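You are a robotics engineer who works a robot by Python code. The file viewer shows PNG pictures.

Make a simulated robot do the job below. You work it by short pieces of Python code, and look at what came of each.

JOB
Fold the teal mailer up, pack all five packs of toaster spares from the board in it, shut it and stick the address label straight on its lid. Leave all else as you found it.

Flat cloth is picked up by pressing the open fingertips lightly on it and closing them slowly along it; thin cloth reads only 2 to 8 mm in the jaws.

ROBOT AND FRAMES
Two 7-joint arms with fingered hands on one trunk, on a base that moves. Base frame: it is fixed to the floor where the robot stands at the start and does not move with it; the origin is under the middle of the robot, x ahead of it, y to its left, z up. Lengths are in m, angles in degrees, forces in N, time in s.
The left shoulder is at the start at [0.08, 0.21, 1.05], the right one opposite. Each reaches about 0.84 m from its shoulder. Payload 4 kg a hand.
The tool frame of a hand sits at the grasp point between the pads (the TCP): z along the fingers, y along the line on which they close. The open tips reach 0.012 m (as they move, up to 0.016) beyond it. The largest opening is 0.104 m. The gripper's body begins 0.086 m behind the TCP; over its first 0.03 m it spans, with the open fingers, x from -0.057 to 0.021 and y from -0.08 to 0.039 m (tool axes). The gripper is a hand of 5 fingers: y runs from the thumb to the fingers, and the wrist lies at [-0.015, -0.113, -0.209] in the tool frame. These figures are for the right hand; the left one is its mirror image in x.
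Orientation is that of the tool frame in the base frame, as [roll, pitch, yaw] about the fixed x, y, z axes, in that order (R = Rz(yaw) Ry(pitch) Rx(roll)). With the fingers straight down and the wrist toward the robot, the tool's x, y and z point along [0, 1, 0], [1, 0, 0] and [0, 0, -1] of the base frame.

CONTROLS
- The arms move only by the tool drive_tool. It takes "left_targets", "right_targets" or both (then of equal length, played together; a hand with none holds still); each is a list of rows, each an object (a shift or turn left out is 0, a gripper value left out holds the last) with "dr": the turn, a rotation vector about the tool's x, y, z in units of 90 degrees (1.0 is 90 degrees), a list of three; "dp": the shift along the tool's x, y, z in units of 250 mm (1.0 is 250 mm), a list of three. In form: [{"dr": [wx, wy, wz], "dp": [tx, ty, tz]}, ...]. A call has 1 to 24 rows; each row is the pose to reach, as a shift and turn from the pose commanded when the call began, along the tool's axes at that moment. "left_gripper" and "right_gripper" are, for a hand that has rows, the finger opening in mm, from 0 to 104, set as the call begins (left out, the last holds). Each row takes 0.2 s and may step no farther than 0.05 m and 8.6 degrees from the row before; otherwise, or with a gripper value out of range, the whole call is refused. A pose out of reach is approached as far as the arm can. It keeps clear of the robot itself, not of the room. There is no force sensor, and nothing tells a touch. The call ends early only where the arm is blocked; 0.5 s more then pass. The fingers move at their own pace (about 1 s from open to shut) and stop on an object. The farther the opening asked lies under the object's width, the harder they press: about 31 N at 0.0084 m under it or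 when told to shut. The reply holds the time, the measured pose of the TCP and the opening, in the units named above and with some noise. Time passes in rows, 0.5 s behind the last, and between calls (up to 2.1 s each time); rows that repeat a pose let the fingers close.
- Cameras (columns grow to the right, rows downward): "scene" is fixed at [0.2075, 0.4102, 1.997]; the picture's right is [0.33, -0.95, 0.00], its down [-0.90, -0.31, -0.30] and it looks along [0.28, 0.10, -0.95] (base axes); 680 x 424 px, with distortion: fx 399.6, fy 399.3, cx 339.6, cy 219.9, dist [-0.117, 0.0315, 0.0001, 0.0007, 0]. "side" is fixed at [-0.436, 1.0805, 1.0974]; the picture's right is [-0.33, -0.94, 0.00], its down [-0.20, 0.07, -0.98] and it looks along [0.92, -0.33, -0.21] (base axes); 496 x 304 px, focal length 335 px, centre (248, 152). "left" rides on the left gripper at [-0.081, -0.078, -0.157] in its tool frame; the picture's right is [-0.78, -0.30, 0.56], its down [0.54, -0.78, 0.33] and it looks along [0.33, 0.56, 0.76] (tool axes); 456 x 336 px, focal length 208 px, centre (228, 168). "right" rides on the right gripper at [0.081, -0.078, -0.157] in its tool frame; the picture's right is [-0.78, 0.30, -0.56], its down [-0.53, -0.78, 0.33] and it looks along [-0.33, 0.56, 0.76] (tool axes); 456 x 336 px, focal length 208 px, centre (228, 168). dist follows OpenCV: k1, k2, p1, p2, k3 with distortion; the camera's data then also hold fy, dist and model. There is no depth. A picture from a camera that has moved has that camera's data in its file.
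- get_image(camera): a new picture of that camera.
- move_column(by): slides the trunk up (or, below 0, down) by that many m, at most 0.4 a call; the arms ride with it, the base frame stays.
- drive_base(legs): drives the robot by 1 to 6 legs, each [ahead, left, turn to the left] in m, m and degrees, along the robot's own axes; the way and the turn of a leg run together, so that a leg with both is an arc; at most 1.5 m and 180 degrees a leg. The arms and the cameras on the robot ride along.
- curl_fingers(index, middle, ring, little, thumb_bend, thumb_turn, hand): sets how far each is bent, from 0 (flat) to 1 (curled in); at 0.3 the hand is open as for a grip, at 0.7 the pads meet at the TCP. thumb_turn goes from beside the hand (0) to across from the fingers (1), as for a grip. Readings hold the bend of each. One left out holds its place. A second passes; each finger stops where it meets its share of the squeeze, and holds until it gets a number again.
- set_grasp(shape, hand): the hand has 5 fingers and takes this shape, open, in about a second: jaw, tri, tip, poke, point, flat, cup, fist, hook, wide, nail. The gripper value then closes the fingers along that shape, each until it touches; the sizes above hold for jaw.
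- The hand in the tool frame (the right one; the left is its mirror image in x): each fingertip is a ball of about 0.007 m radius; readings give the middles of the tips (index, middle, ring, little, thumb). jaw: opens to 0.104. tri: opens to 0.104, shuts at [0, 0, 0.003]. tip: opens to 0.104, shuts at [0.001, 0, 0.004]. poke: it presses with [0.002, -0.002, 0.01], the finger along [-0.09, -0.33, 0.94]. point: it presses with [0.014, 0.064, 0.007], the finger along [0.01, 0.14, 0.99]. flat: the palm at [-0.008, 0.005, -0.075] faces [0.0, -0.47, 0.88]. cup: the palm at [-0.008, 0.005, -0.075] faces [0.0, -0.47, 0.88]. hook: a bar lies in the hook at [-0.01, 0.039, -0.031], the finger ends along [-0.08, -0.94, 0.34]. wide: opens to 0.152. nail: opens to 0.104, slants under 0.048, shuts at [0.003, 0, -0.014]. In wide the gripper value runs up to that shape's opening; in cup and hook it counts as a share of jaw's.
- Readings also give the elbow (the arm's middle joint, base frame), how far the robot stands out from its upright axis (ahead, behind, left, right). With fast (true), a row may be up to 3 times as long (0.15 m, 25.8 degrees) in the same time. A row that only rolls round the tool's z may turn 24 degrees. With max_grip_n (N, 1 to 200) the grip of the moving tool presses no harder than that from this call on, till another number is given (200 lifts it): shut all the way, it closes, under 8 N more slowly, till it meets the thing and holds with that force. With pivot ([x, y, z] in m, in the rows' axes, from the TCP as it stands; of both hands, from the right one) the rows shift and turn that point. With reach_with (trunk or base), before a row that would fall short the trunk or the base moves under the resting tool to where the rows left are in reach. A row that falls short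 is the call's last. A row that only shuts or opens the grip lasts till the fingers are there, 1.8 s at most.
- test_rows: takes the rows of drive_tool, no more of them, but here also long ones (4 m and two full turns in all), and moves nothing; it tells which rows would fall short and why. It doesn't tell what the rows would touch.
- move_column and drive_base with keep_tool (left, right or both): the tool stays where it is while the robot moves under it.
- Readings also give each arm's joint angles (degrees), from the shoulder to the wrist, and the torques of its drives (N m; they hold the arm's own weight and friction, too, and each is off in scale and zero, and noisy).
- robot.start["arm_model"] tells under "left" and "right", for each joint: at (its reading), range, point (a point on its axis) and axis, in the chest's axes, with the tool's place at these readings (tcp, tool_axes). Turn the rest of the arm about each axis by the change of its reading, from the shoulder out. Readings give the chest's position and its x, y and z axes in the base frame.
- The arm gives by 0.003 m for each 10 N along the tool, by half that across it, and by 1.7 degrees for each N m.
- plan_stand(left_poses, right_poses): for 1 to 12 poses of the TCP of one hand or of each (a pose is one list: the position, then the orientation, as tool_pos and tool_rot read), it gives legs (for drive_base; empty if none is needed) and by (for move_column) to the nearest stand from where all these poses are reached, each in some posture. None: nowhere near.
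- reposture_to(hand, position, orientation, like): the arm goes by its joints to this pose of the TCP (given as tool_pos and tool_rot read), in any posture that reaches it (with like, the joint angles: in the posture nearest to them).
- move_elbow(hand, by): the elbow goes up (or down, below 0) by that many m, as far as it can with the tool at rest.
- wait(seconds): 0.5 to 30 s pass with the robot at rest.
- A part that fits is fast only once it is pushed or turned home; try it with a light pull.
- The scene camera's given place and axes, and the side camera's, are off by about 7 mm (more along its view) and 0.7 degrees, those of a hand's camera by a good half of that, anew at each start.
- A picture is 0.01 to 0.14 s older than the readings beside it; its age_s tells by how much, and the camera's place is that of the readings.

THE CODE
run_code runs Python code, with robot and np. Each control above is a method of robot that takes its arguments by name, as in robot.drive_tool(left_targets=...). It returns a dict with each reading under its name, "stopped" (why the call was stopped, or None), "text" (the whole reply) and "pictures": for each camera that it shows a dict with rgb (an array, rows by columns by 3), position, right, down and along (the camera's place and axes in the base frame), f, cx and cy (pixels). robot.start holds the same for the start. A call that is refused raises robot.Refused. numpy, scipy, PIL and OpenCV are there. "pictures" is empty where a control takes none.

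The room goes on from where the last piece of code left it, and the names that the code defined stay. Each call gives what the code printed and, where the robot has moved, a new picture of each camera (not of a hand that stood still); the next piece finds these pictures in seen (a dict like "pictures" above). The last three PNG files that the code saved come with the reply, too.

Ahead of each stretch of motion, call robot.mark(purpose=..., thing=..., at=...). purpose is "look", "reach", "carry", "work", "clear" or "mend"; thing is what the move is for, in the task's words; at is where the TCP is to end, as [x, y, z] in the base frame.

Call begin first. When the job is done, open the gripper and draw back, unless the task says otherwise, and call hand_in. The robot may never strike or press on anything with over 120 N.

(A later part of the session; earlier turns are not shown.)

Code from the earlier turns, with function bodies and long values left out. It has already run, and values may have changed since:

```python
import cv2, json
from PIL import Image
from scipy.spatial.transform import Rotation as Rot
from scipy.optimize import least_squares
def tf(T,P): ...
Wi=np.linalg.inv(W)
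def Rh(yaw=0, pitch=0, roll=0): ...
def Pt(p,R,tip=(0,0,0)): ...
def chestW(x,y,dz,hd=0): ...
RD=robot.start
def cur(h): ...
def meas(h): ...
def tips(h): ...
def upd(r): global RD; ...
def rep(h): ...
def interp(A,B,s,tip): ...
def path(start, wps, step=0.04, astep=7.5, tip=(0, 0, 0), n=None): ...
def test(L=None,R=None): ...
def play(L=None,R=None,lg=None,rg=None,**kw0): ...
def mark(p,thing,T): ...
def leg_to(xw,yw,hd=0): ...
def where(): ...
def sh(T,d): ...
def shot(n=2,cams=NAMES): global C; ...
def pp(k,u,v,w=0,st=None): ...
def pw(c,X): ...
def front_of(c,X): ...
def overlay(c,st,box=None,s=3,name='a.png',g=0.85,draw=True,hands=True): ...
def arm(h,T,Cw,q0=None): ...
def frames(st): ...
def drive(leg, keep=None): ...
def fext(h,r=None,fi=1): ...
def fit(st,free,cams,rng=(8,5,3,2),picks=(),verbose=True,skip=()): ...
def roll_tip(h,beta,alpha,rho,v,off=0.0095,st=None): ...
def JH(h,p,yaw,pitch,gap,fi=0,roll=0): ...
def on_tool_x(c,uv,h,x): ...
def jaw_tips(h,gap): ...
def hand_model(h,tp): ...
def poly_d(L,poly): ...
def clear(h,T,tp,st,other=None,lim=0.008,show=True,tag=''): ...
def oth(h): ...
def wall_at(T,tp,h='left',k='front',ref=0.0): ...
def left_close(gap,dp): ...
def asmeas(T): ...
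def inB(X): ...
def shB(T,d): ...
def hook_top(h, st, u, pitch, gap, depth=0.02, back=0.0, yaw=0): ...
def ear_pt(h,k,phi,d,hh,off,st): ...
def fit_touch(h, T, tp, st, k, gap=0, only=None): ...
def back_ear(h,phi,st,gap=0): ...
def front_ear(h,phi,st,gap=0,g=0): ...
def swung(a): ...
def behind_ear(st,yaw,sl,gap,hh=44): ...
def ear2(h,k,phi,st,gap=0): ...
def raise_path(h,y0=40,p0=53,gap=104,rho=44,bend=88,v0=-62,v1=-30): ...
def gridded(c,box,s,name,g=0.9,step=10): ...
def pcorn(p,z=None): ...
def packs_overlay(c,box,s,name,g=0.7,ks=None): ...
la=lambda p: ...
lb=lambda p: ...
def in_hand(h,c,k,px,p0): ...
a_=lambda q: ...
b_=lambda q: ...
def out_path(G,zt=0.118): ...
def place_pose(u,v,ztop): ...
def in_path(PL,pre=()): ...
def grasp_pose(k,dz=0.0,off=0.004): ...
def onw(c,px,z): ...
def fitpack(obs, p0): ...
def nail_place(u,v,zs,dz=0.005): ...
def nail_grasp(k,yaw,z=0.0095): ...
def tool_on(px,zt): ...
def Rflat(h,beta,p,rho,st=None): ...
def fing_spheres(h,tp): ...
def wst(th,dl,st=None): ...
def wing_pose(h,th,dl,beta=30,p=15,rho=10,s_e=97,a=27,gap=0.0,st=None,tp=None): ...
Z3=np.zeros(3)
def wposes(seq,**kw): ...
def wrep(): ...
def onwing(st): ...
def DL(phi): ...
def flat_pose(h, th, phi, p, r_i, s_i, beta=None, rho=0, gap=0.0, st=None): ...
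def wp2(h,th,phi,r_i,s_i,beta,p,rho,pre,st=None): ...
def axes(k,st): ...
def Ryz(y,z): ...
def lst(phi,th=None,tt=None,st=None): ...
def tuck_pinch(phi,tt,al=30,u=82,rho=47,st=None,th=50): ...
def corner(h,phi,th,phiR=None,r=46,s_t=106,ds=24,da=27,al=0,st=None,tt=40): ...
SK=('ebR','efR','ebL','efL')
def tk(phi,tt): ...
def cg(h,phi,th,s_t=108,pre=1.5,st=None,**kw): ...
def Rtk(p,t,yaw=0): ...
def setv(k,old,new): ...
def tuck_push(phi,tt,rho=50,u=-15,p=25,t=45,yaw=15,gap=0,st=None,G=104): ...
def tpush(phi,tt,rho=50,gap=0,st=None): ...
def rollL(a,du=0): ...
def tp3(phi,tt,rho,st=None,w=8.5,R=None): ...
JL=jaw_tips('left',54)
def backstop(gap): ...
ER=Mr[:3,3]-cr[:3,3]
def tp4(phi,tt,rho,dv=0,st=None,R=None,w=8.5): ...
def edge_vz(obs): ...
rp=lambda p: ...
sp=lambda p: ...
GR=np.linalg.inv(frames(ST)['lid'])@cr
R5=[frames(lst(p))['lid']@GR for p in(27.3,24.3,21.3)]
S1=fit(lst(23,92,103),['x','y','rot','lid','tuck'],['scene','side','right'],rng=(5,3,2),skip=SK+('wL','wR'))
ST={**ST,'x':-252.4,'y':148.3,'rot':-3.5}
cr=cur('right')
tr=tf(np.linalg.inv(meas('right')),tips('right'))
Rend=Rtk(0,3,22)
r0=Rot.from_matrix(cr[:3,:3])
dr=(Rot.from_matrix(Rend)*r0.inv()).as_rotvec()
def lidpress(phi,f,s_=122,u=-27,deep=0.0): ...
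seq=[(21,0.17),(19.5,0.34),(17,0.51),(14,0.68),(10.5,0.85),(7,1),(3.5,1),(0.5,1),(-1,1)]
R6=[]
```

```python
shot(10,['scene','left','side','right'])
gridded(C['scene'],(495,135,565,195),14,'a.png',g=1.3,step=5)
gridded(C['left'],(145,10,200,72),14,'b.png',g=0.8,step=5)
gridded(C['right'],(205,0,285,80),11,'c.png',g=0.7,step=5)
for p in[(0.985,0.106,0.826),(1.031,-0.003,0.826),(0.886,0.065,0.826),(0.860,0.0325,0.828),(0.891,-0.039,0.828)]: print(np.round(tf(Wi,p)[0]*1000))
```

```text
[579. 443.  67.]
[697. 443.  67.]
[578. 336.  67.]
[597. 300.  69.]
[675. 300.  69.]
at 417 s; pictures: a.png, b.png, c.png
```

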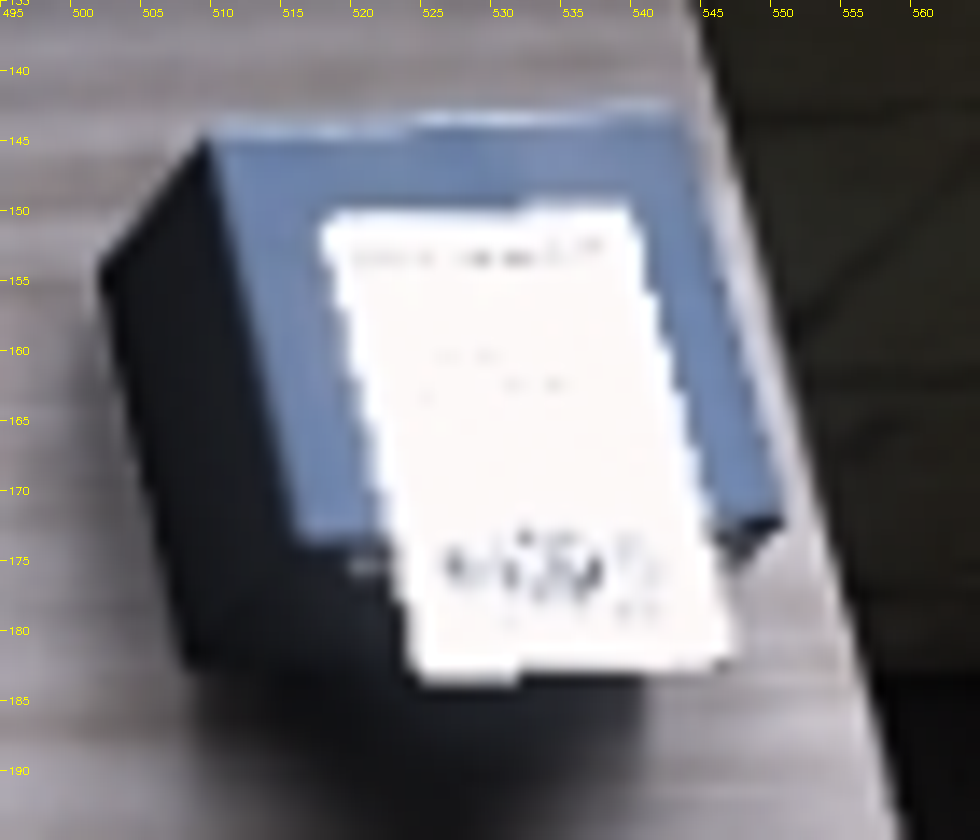

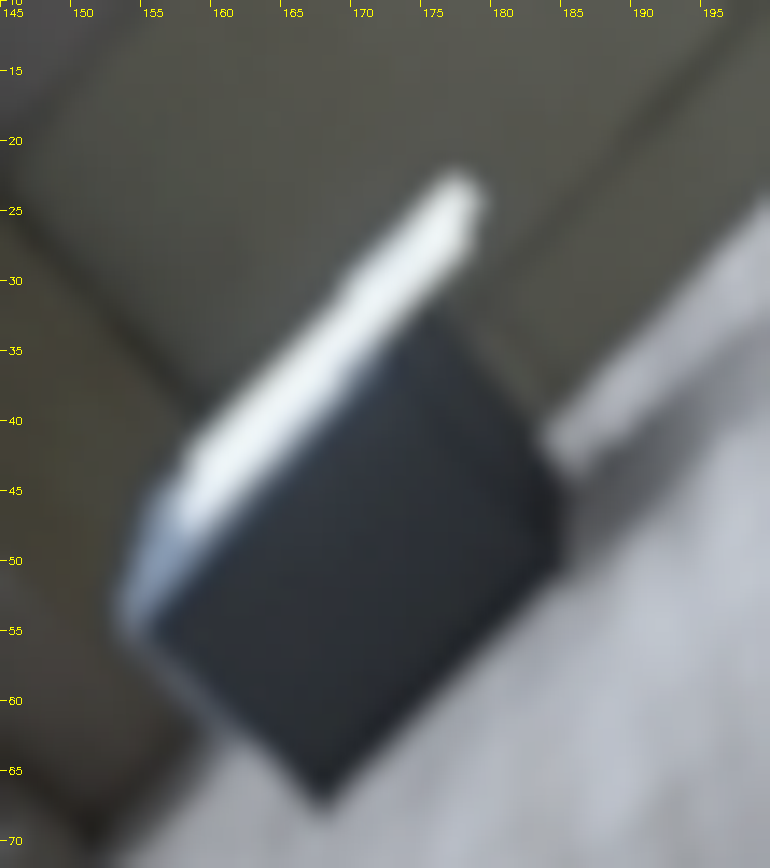

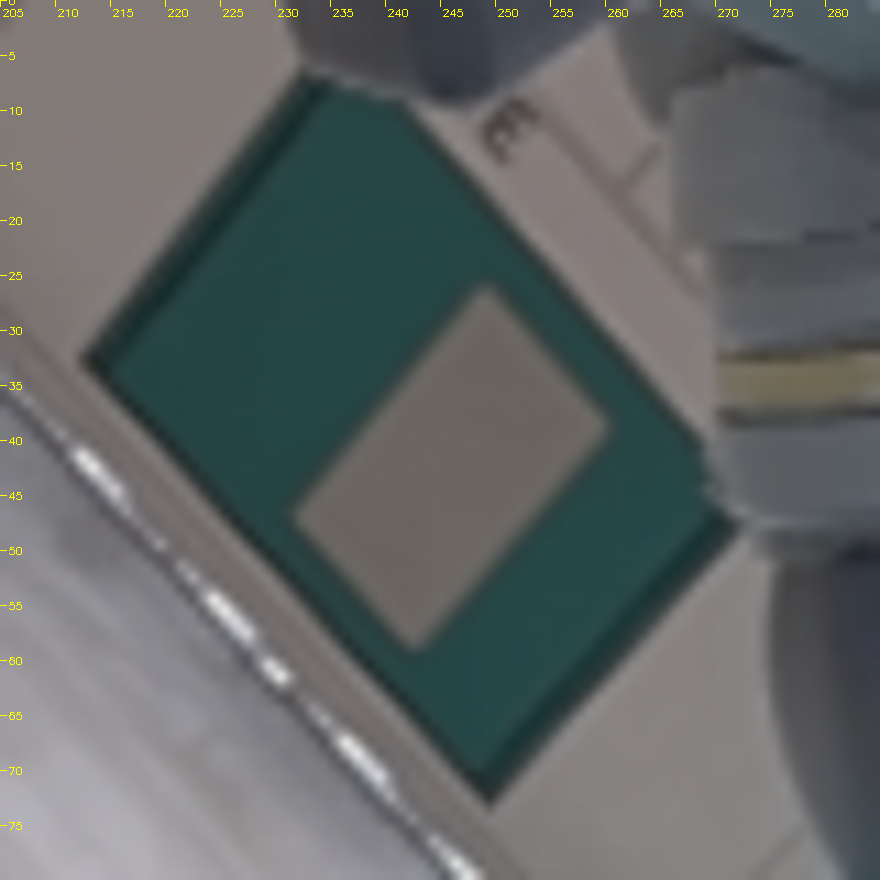

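```python
Hm=cv2.getPerspectiveTransform(np.float32([(212,32.5),(249.5,73.3),(272.5,47.5),(236.3,2.8)]),np.float32([(-124,-77.5),(124,-77.5),(124,77.5),(-124,77.5)]))
X=cv2.perspectiveTransform(np.float32([[(231.5,46.7),(242.8,59.3),(260.7,38.7),(249,25.7)]]),Hm)[0]; print(np.round(X),X.mean(0))
for k,p in {'bl':(517.8,150.2),'br':(540.3,149.3),'fr':(547.8,182.7),'fl':(524.7,183.9)}.items(): print(k,np.round(onw(C['scene'],p,0.069)*1000,1))
qq=np.array(RD['right_joint angles'])
for pit in(55,60):
  GLb=Pt((0.636,0.316,0.069),Rh(0,pit))
  for bx,by in((0.12,-0.40),(0.2,-0.42),(0.28,-0.44)):
    print(pit,bx,by); arm('right',GLb,chestW(bx,by,0.083,0.6),np.array([20,30,-30,60,20,-20,-20.]))
PLb=Pt((-0.235,0.105,0.098),Rh(-3.5,58))
for bx,by in((-0.1,-0.43),(-0.2,-0.45),(-0.3,-0.47)):
    print('place',bx,by); arm('right',PLb,chestW(bx,by,0.083,0.6),np.array([40,10,-40,100,20,-20,-20.]))
    arm('left',Pt((-0.26,0.18,0.085),Rh(-65,20)),chestW(bx,by,0.083,0.6),np.array(RD['left_joint angles']))
```

```text
[[-21. -57.]
 [ 55. -57.]
 [ 55.  62.]
 [-23.  58.]] [16.5356  1.5912]
bl [600.8 418.3  69. ]
br [678.9 417.8  69. ]
fr [676.1 298.4  69. ]
fl [597.9 298.8  69. ]
55 0.12 -0.4
right [ 50.  56. -61.  22.  -3.  37.  49.] 0.0 elbow [ 0.53 -0.18  0.2 ] wrist [0.65 0.08 0.1 ]
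55 0.2 -0.42
right [ 49.  50. -60.  37.   4.  24.  38.] 0.0 elbow [ 0.59 -0.2   0.17] wrist [0.65 0.08 0.1 ]
55 0.28 -0.44
right [ 42.  46. -61.  43.  28.  17.  13.] 0.0 elbow [ 0.64 -0.21  0.16] wrist [0.65 0.08 0.1 ]
60 0.12 -0.4
right [ 46.  56. -61.  14.   6.  46.  42.] 0.0001 elbow [ 0.52 -0.16  0.2 ] wrist [0.65 0.08 0.08]
60 0.2 -0.42
right [ 47.  49. -60.  32.  12.  32.  30.] 0.0 elbow [ 0.58 -0.2   0.17] wrist [0.65 0.08 0.08]
60 0.28 -0.44
right [ 41.  46. -61.  39.  30.  26.  11.] 0.0 elbow [ 0.64 -0.21  0.16] wrist [0.65 0.08 0.08]
place -0.1 -0.43
right [ 83. -46. -97.  65.  18.  37. -63.] 0.0 elbow [-0.1  -0.4   0.16] wrist [-0.23 -0.13  0.11]
left [ 39.  57. -58.  58.  96. -67. -67.] 0.0 elbow [-0.48 -0.18  0.2 ] wrist [-0.43  0.12  0.24]
place -0.2 -0.45
right [ 79. -36. -91.  81.  25.  23. -61.] 0.0 elbow [-0.16 -0.42  0.13] wrist [-0.23 -0.13  0.11]
left [ 26.  57. -56.  56.  91. -59. -59.] 0.0 elbow [-0.53 -0.16  0.2 ] wrist [-0.43  0.12  0.24]
place -0.3 -0.47
right [ 80. -24. -86.  91.  36.  12. -61.] 0.0 elbow [-0.21 -0.43  0.1 ] wrist [-0.23 -0.13  0.11]
left [ 10.  61. -54.  47.  88. -51. -54.] 0.0 elbow [-0.57 -0.14  0.22] wrist [-0.43  0.12  0.24]
at 417 s; pictures: none, as the robot has not moved
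```

```python
BT=(0.22,-0.42); DB=np.array([BT[0]+0.2794,BT[1]+0.3456,0])
SC=lst(0,90,88)
PREL=Pt((0.638,0.215,0.105),Rh(-1.4,55)); PRn=sh(PREL,-DB)
cr=cur('right'); cl=cur('left')
U=sh(cr,[0.004,0,0.03]); M_=interp(cr,PRn,0.45,Z3); M_[:3,3]=[-0.08,0.17,0.15]
RP=path(cr,[(U,0.016),(M_,0.045),(PRn,0.045)],astep=7.5)
LPK=Pt((-0.40,0.13,0.175),Rh(-65,20))
LP=path(cl,[shB(cl,[0,8,15]),shB(cl,[-15,8,75]),LPK],n=len(RP))
print(len(RP))
for i,(TL,TR) in enumerate(zip(LP,RP)):
    clear('left',TL,JL,SC,('right',TR,tr),0.02,True,f'{i} L'); clear('right',TR,tr,SC,None,0.02,True,'   R')
test(L=LP,R=RP)
print(leg_to(*BT,0.5))
```

```text
13
0 L back:2(t2) lid:3(t2)
   R lid:14(i3)
1 L back:6(t3) lid:6(t3)
   R 
2 L back:18(t3) lid:18(t3)
   R 
3 L 
   R 
4 L 
   R 
5 L 
   R 
6 L 
   R 
7 L 
   R 
8 L 
   R 
9 L 
   R 
10 L 
   R 
11 L 
   R 
12 L 
   R 
every row is in reach
left fingertips at the last pose, as now bent (base frame): [[0.336, 0.858, 0.941], [0.347, 0.87, 0.941], [0.357, 0.883, 0.945], [0.367, 0.896, 0.957], [0.291, 0.905, 0.918]]
right fingertips at the last pose, as now bent (base frame): [[0.681, 0.46, 0.87], [0.688, 0.445, 0.872], [0.69, 0.428, 0.872], [0.687, 0.41, 0.881], [0.645, 0.439, 0.814]]
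[-0.07922910574121685, -0.49870035008986296, -0.12778863341211988]
at 417 s; pictures: scene, side
```

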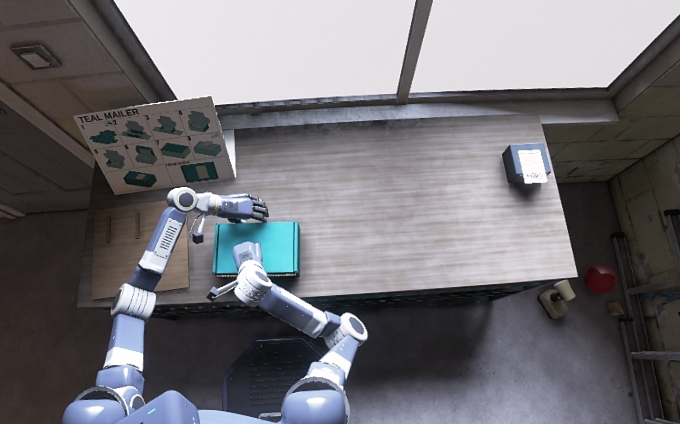

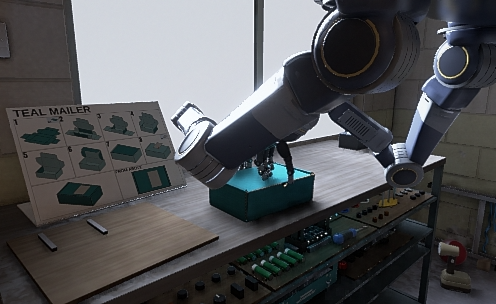

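```python
LP[0]=shB(LP[0],[0,3,0]); LP[1]=shB(LP[1],[0,3,0])
mark('clear','shut mailer',PRn)
play(L=LP,R=RP); rep('left'); rep('right')
shot(3)
S1=fit(SC,['x','y','rot','lid','back','front'],['scene','side','left','right'],rng=(8,5,3,2),skip=SK+('wL','wR','tuck')); print('phi',180-S1['back']-S1['lid'])
overlay(C['side'],S1,(200,135,340,235),6,'a.png',draw=False)
overlay(C['left'],S1,None,2,'b.png',draw=False); overlay(C['scene'],S1,(190,195,320,305),7,'c.png')
```

```text
left t 421.0 tcp [-400.1  131.1  173.2] err [-0.1  1.1 -1.8] [-0.  -0.2  0.1] gap 0.0537 bend [0.49, 0.49, 0.5, 0.49, 0.5, 1.0]
   q [49.1, 42.6, -49.0, 102.2, 78.5, -82.4, -37.5] tau [0.51, 8.54, 2.85, 3.17, 0.79, 0.8, 0.17] elbow [-0.65 -0.15  0.14]
   tips [[-367.0, 140.5, 180.9], [-374.2, 155.5, 181.8], [-382.6, 169.3, 184.5], [-391.4, 183.0, 197.2], [-429.1, 116.7, 158.4]]
right t 421.0 tcp [138.9 291.6 100.3] err [ 0.3  2.2 -4.7] [-0.2  0.   0.1] gap 0.0541 bend [0.64, 0.65, 0.65, 0.65, 0.38, 1.0]
   q [63.2, 25.8, -42.5, 73.7, 104.2, -21.1, -86.1] tau [-0.87, 7.13, 2.29, 9.63, 0.41, 0.02, -0.11] elbow [ 0.04 -0.23  0.1 ]
   tips [[133.8, 303.2, 109.4], [150.4, 301.7, 108.9], [166.2, 299.4, 111.8], [181.7, 289.7, 119.9], [139.5, 262.3, 54.9]]
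fit 328 med 0.31 {'x': (-248.0, 0.3), 'y': (147.7, 0.2), 'rot': (-2.0, 0.1), 'lid': (152.7, 9.4), 'back': (88.0, 0.2), 'front': (83.5, 0.3)}
phi -60.62474796262208
at 421 s; pictures: scene, right, left, side, a.png, b.png, c.png
```

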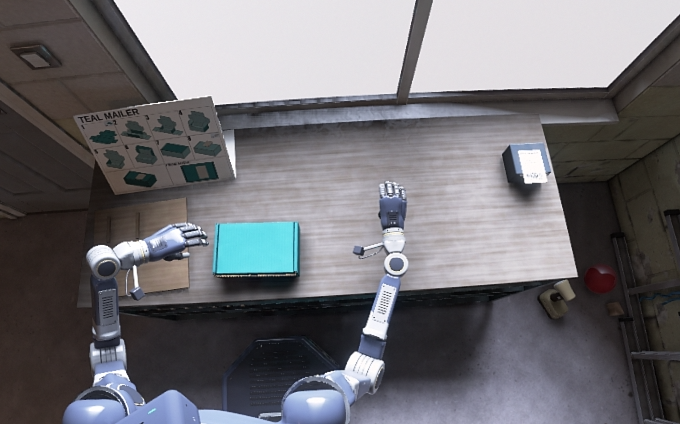

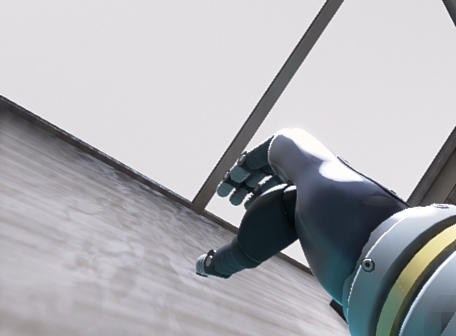

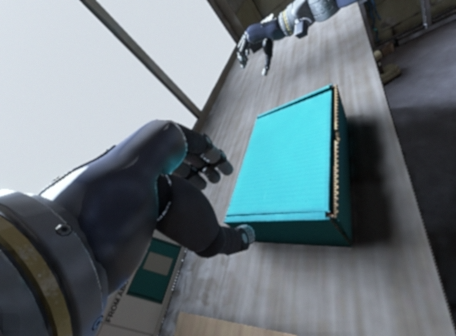

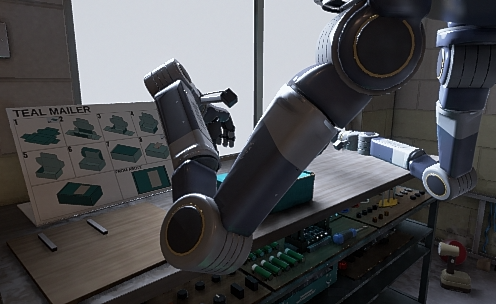

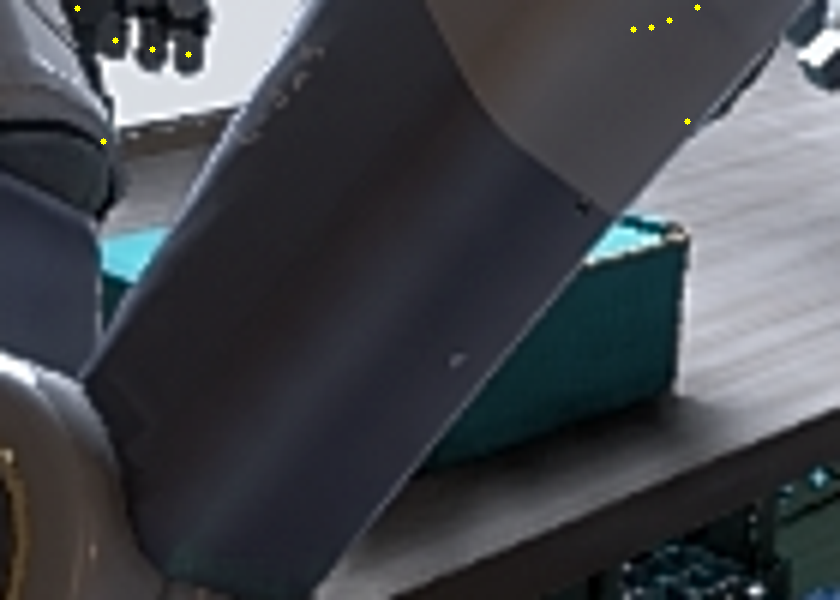

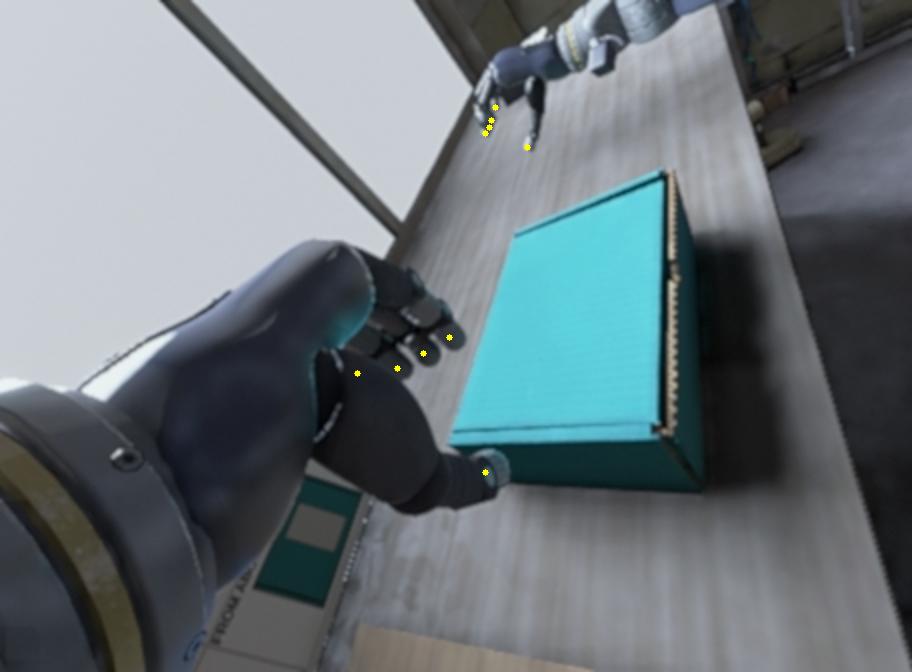

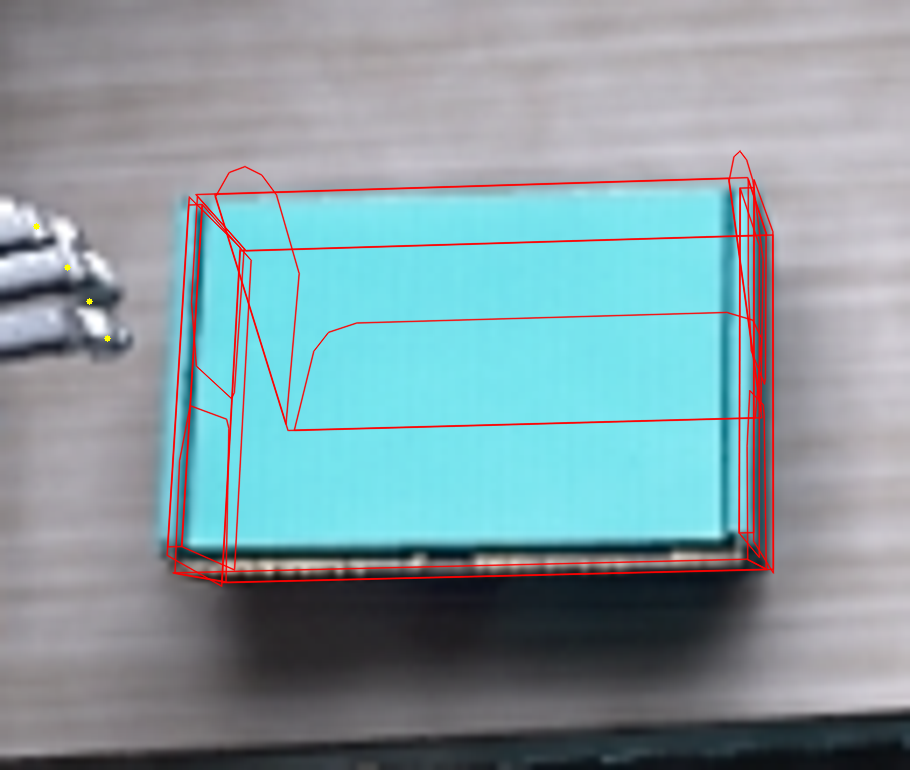

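```python
ST={**SC,'x':-250,'y':147.3,'rot':-2.6}
mark('reach','address label',PREL)
drive(leg_to(*BT,0.5)); where()
upd(robot.set_grasp(shape='tri',hand='right')); rep('right')
print(np.round(tf(np.linalg.inv(meas('right')),tips('right'))*1000,1))
shot(5)
overlay(C['right'],ST,None,2,'a.png',draw=False)
overlay(C['side'],ST,(200,110,400,240),4.6,'b.png',draw=False)
overlay(C['scene'],ST,(470,130,590,250),7,'c.png',draw=False)
```

```text
robot in W [ 0.2213 -0.4236  0.    ] hd -0.17 chest z 1.1303
robot in W [ 0.2213 -0.4236  0.    ] hd -0.17 chest z 1.1303
right t 425.0 tcp [640.6 213.5 102.5] err [ 0.6  1.1 -4.9] [-0.3  0.1  0.1] gap 0.1031 bend [0.32, 0.31, 0.93, 0.93, 0.33, 0.97]
   q [63.3, 25.8, -42.6, 73.9, 104.0, -20.9, -85.9] tau [-0.7, 7.2, 2.08, 9.03, 0.46, -0.02, -0.1] elbow [ 0.54 -0.3   0.09]
   tips [[633.7, 249.5, 146.1], [651.6, 249.4, 147.5], [663.6, 166.7, 124.9], [675.4, 160.9, 128.1], [639.8, 180.8, 53.4]]
[[  7.8  56.3   4. ]
 [-10.   57.6   3.6]
 [-24.3  -8.4 -50.6]
 [-36.2  -9.  -56.9]
 [  0.  -59.    1.7]]
at 425 s; pictures: scene, right, left, side, a.png, b.png, c.png
```

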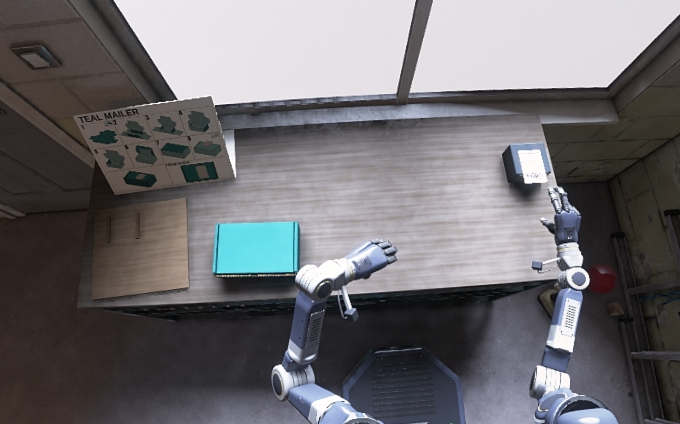

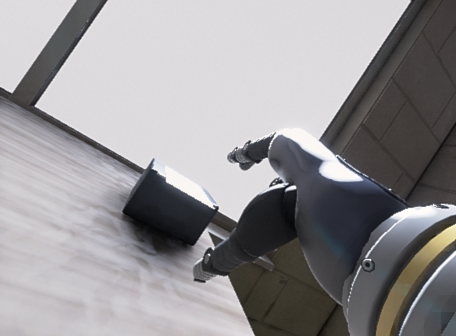

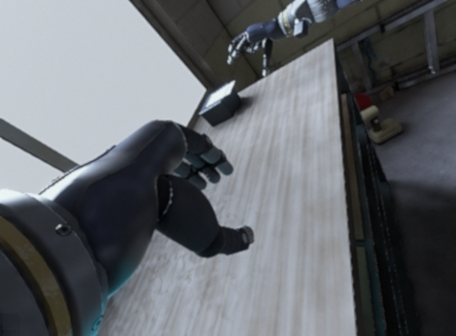

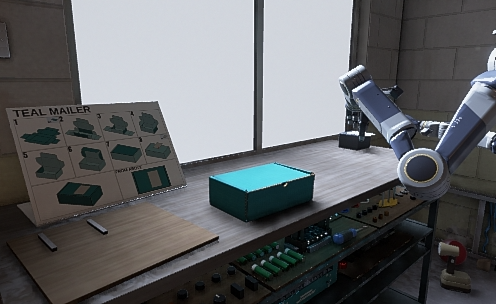

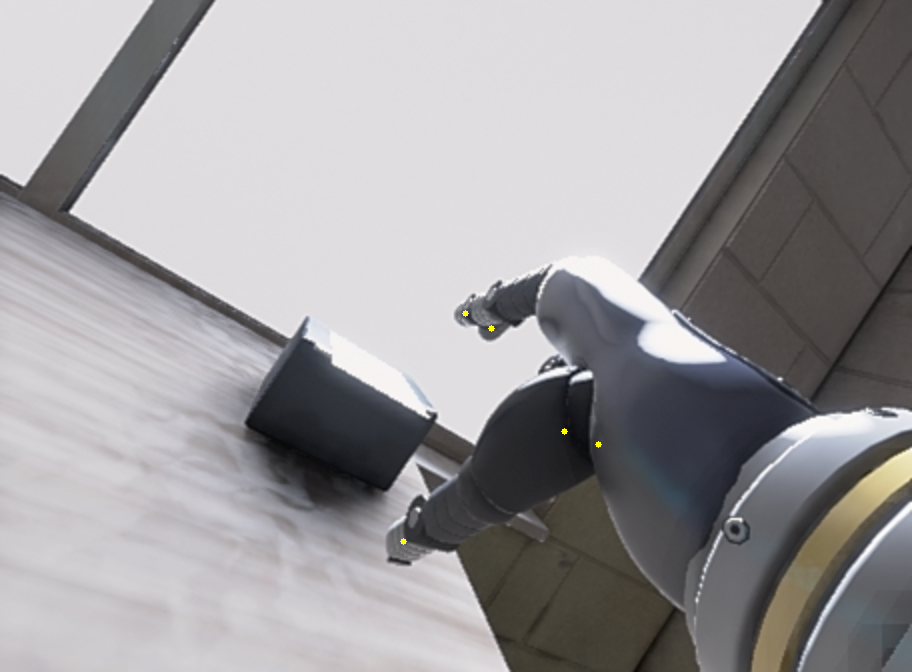

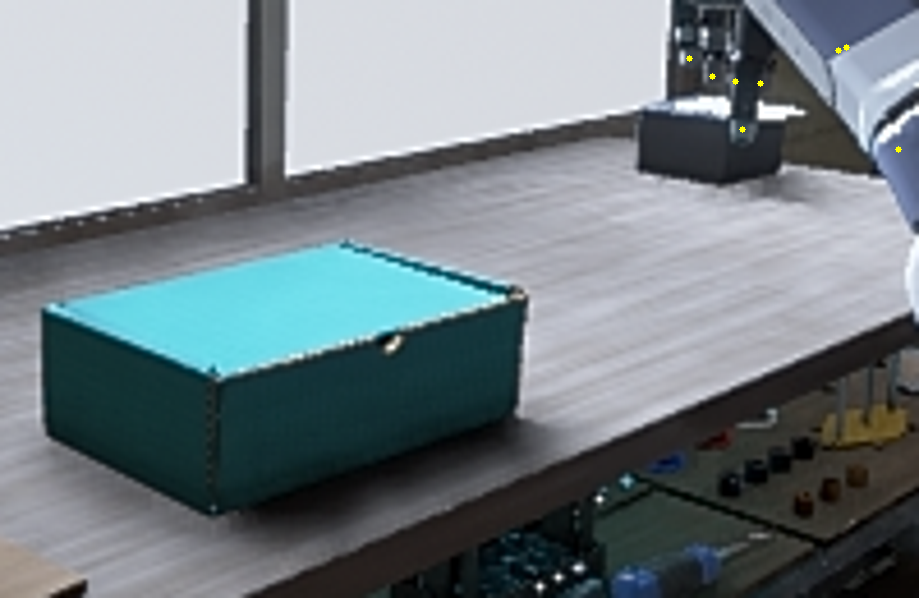

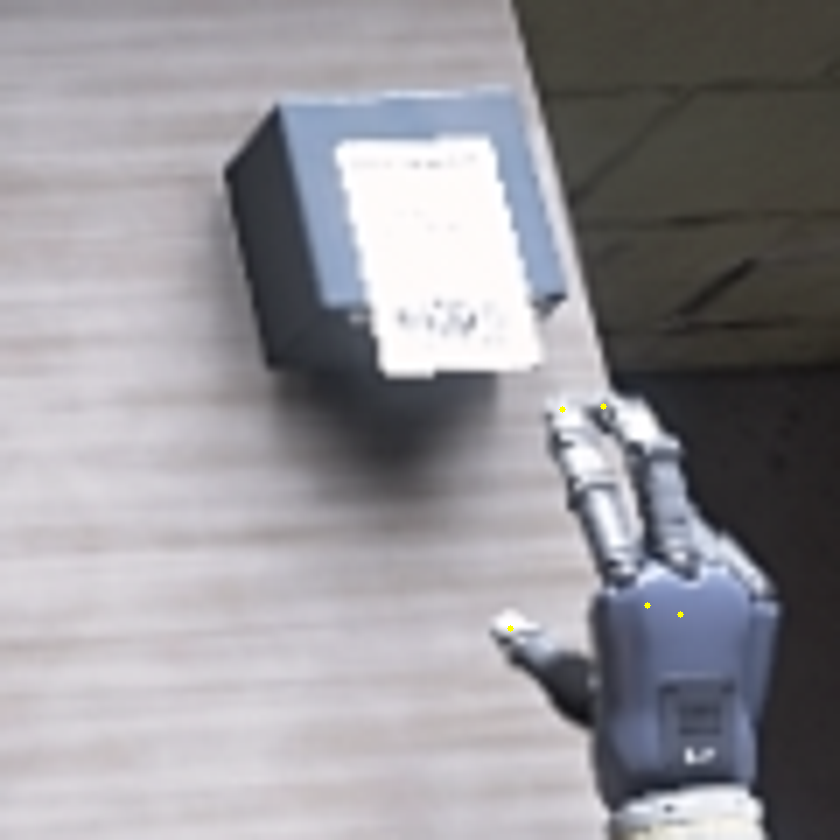

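```python
gridded(C['right'],(115,150,230,250),8,'a.png',g=1.5,step=5)
gridded(C['left'],(192,72,252,132),14,'b.png',g=1.0,step=5)
gridded(C['side'],(332,122,382,155),18,'c.png',g=1.0,step=5)
LB=np.array([[600.8,418.3,69],[678.9,417.8,69],[676.1,298.4,69],[597.9,298.8,69]])/1000
for c in('right','left','side'): print(c,np.round(pw(C[c],LB),1).tolist())
```

```text
right [[163.8, 169.1], [199.7, 190.5], [213.5, 214.8], [163.4, 186.8]]
left [[205.9, 109.3], [212.2, 96.8], [235.7, 82.3], [230.1, 95.3]]
side [[345.4, 133.7], [353.8, 132.2], [375.3, 135.0], [367.2, 136.8]]
at 425 s; pictures: a.png, b.png, c.png
```

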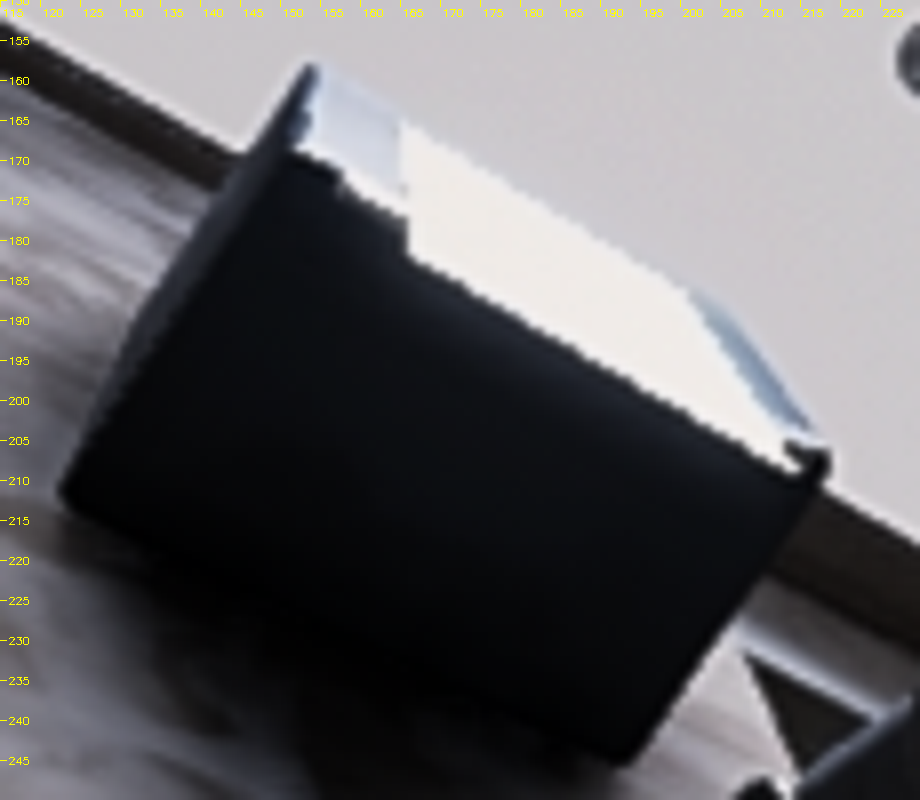

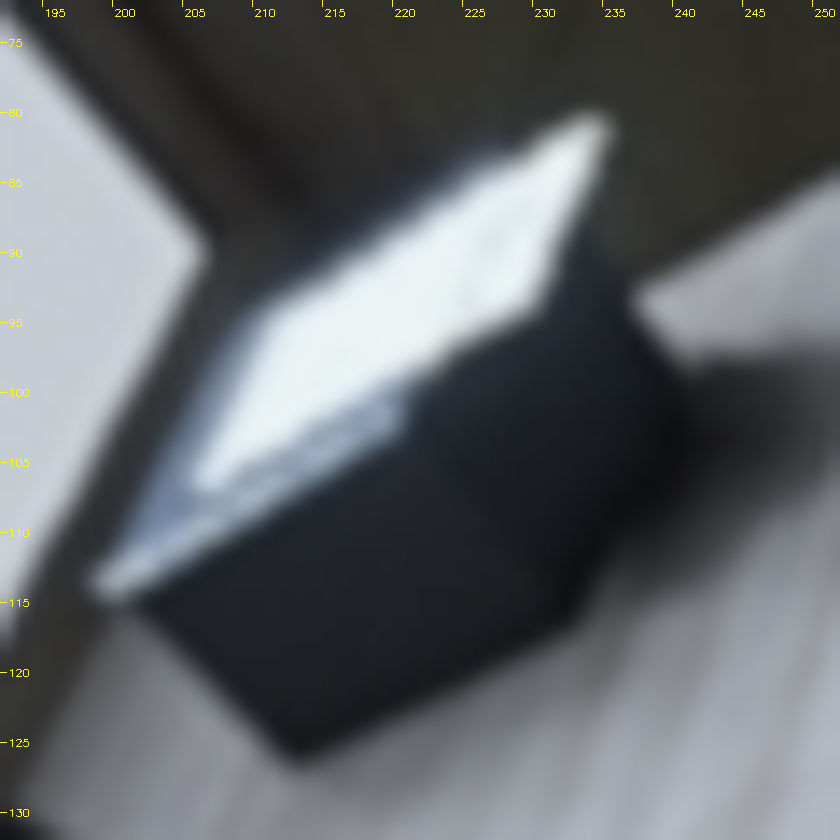

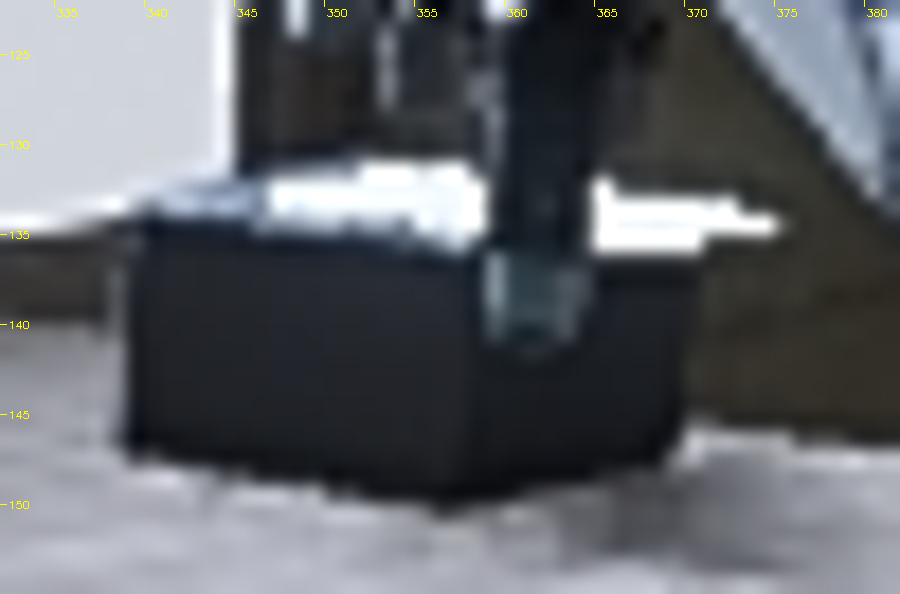

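```python
def tri3(obs,x0):
    o=least_squares(lambda x:np.concatenate([(pw(C[c],x)[0]-np.array(p))*w for c,p,w in obs]),np.array(x0,float)); return o.x,np.abs(o.fun).max()
OB={'bl':[('scene',(517.8,150.2),1),('right',(165.2,165),0.6),('left',(205.8,107),1)],'br':[('scene',(540.3,149.3),1),('right',(201,186),0.6),('left',(211.3,94.7),1)],
'fr':[('scene',(547.8,182.7),1),('right',(215,209.8),0.6),('left',(235.5,80.3),1),('side',(375.3,134.4),1)],'fl':[('scene',(524.7,183.9),1),('right',(166,182),0.6),('left',(230.2,94),1)]}
LB2=[]
for (k,o),x0 in zip(OB.items(),LB):
    x,e=tri3(o,x0); LB2.append(x); print(k,np.round(x*1000,1),round(e,2))
LB2=np.array(LB2)
print('disp top fl',tri3([('scene',(516.3,173.7),1),('right',(150.5,168),0.6),('left',(221,103),1)],[0.578,0.336,0.067]))
print('disp top fr',tri3([('scene',(551,172),1),('right',(219,206),0.6)],[0.697,0.336,0.067]))
print('bar',tri3([('scene',(520,175.5),1),('right',(157,174),0.6)],[0.59,0.33,0.067]))
print('disp bottom fl',onw(C['right'],(122,212),0),onw(C['left'],(233,117),0),'fr',onw(C['right'],(193,246),0))
```

```text
bl [597.9 412.5  77.3] 0.62
br [674.  412.4  78.6] 0.33
fr [672.2 294.8  76.1] 0.62
fl [596.2 295.7  75.3] 0.69
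disp top fl (array([0.575 , 0.3321, 0.0738]), np.float64(0.9562410361174329))
disp top fr (array([0.6908, 0.3314, 0.0773]), np.float64(0.017626161347834568))
bar (array([0.586 , 0.3266, 0.0734]), np.float64(0.07050100799403936))
disp bottom fl [0.5771 0.3417 0.    ] [0.5859 0.338  0.    ] fr [0.6959 0.3396 0.    ]
at 425 s; pictures: none, as the robot has not moved
```

```python
GLb=Pt((0.6338,0.3105,0.0838),Rh(-0.8,58))
cr=cur('right'); A=sh(GLb,[0,-0.035,0.003])
RP=path(cr,[(A,0.025),(GLb,0.013)]); print(len(RP))
mark('reach','address label',GLb)
play(R=RP,rg=36,max_grip_n=10); rep('right'); print(fext('right'))
print(np.round(tf(np.linalg.inv(meas('right')),tips('right'))*1000,1))
shot(4)
def lab_overlay(c,X,box,s,name,g=1.0):
    a=overlay(c,ST,box,s,None,g,draw=False).copy()
    if X is not None and front_of(c,X): cv2.polylines(a,[((pw(c,X)-box[:2])*s*16).astype(np.int32)],True,(255,0,0),1,cv2.LINE_AA,4)
    Image.fromarray(a).save(name)
lab_overlay(C['right'],LB2,(130,110,310,260),5,'a.png',1.2)
lab_overlay(C['left'],LB2,(192,52,272,132),11,'b.png')
lab_overlay(C['scene'],LB2,(495,135,585,225),10,'c.png',1.2)
```

```text
6
right t 427.4 tcp [635.6 310.1  79. ] err [ 1.8 -0.4 -4.8] [-0.4 -0.1  0.2] gap 0.0368 bend [0.57, 0.56, 0.95, 0.96, 0.55, 1.0]
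   q [34.8, 38.6, -16.4, 43.2, 130.7, -26.7, -121.4] tau [-0.45, 10.23, 1.21, 9.95, 0.43, -0.64, -0.1] elbow [ 0.53 -0.21  0.13]
   tips [[627.0, 327.5, 98.2], [645.1, 327.2, 98.1], [660.0, 260.1, 102.7], [670.7, 253.0, 105.4], [635.1, 298.7, 56.2]]
[ 2.4  8.7 -2.2]
[[  8.8  25.5   4.3]
 [ -9.3  25.3   4.3]
 [-24.9  -6.7 -54.7]
 [-35.7  -8.1 -62. ]
 [  0.5 -25.4   2.6]]
at 427 s; pictures: scene, right, side, a.png, b.png, c.png
```

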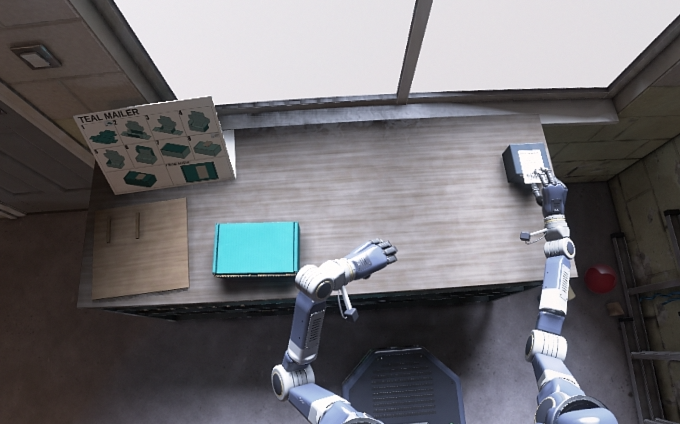

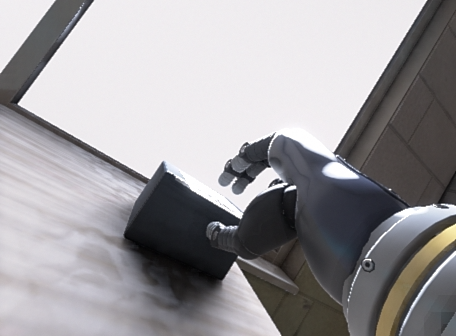

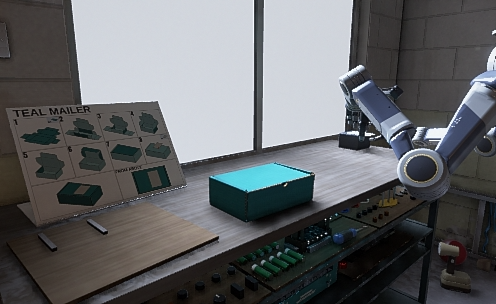

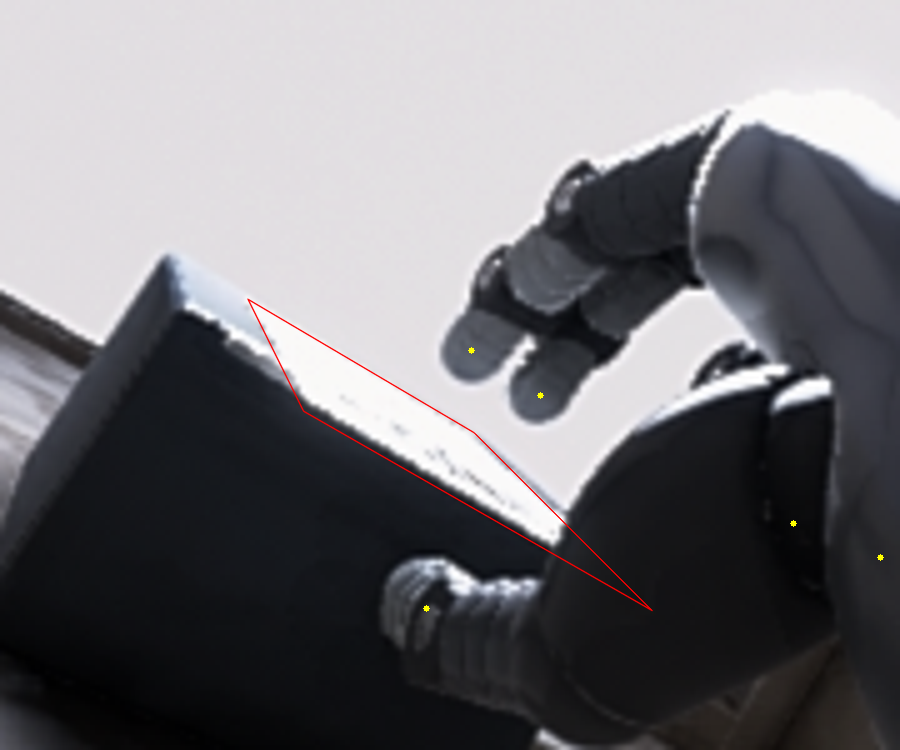

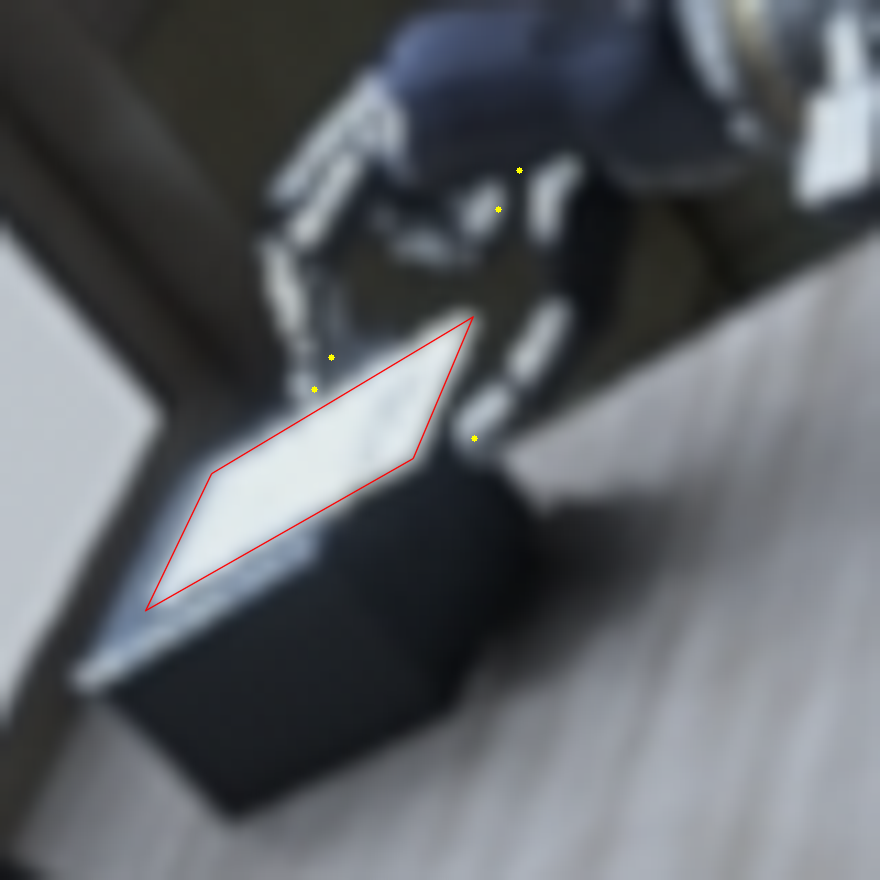

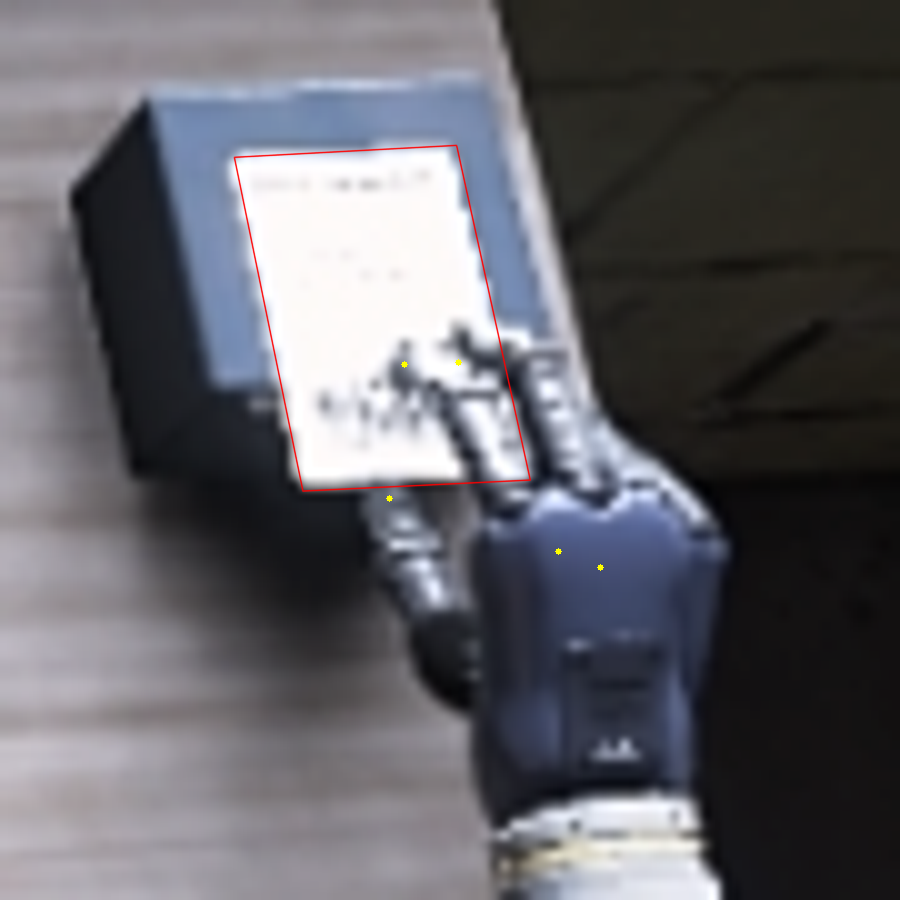

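```python
import inspect
shot(2)
for c in C: print(c, C[c]['rgb'].shape)
Image.fromarray(C['scene']['rgb']).resize((1360,848),Image.LANCZOS).save('a.png')
lab_overlay(C['right'],LB2,(0,0,456,336),2.5,'b.png')
Image.fromarray(C['side']['rgb']).resize((1240,760),Image.LANCZOS).save('c.png')
rep('right'); rep('left'); where()
```

```text
scene (424, 680, 3)
side (304, 496, 3)
left (336, 456, 3)
right (336, 456, 3)
right t 427.4 tcp [635.6 310.1  79. ] err [ 1.8 -0.4 -4.8] [-0.4 -0.1  0.2] gap 0.0368 bend [0.57, 0.56, 0.95, 0.96, 0.55, 1.0]
   q [34.8, 38.6, -16.4, 43.2, 130.7, -26.7, -121.4] tau [-0.45, 10.23, 1.21, 9.95, 0.43, -0.64, -0.1] elbow [ 0.53 -0.21  0.13]
   tips [[627.0, 327.5, 98.2], [645.1, 327.2, 98.1], [660.0, 260.1, 102.7], [670.7, 253.0, 105.4], [635.1, 298.7, 56.2]]
left t 427.4 tcp [102.   53.4 172.7] err [ 2.2  0.7 -1.5] [-0.1 -0.2 -0.1] gap 0.0537 bend [0.49, 0.49, 0.5, 0.49, 0.5, 1.0]
   q [49.1, 42.5, -49.0, 102.3, 78.5, -82.4, -37.4] tau [0.35, 9.09, 2.9, 3.06, 0.76, 0.83, 0.17] elbow [-0.14 -0.23  0.14]
   tips [[135.2, 62.7, 180.4], [127.9, 77.8, 181.3], [119.6, 91.5, 184.0], [110.8, 105.3, 196.7], [72.9, 39.1, 157.9]]
robot in W [ 0.2214 -0.4237  0.    ] hd -0.17 chest z 1.1303
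at 427 s; pictures: a.png, b.png, c.png
```

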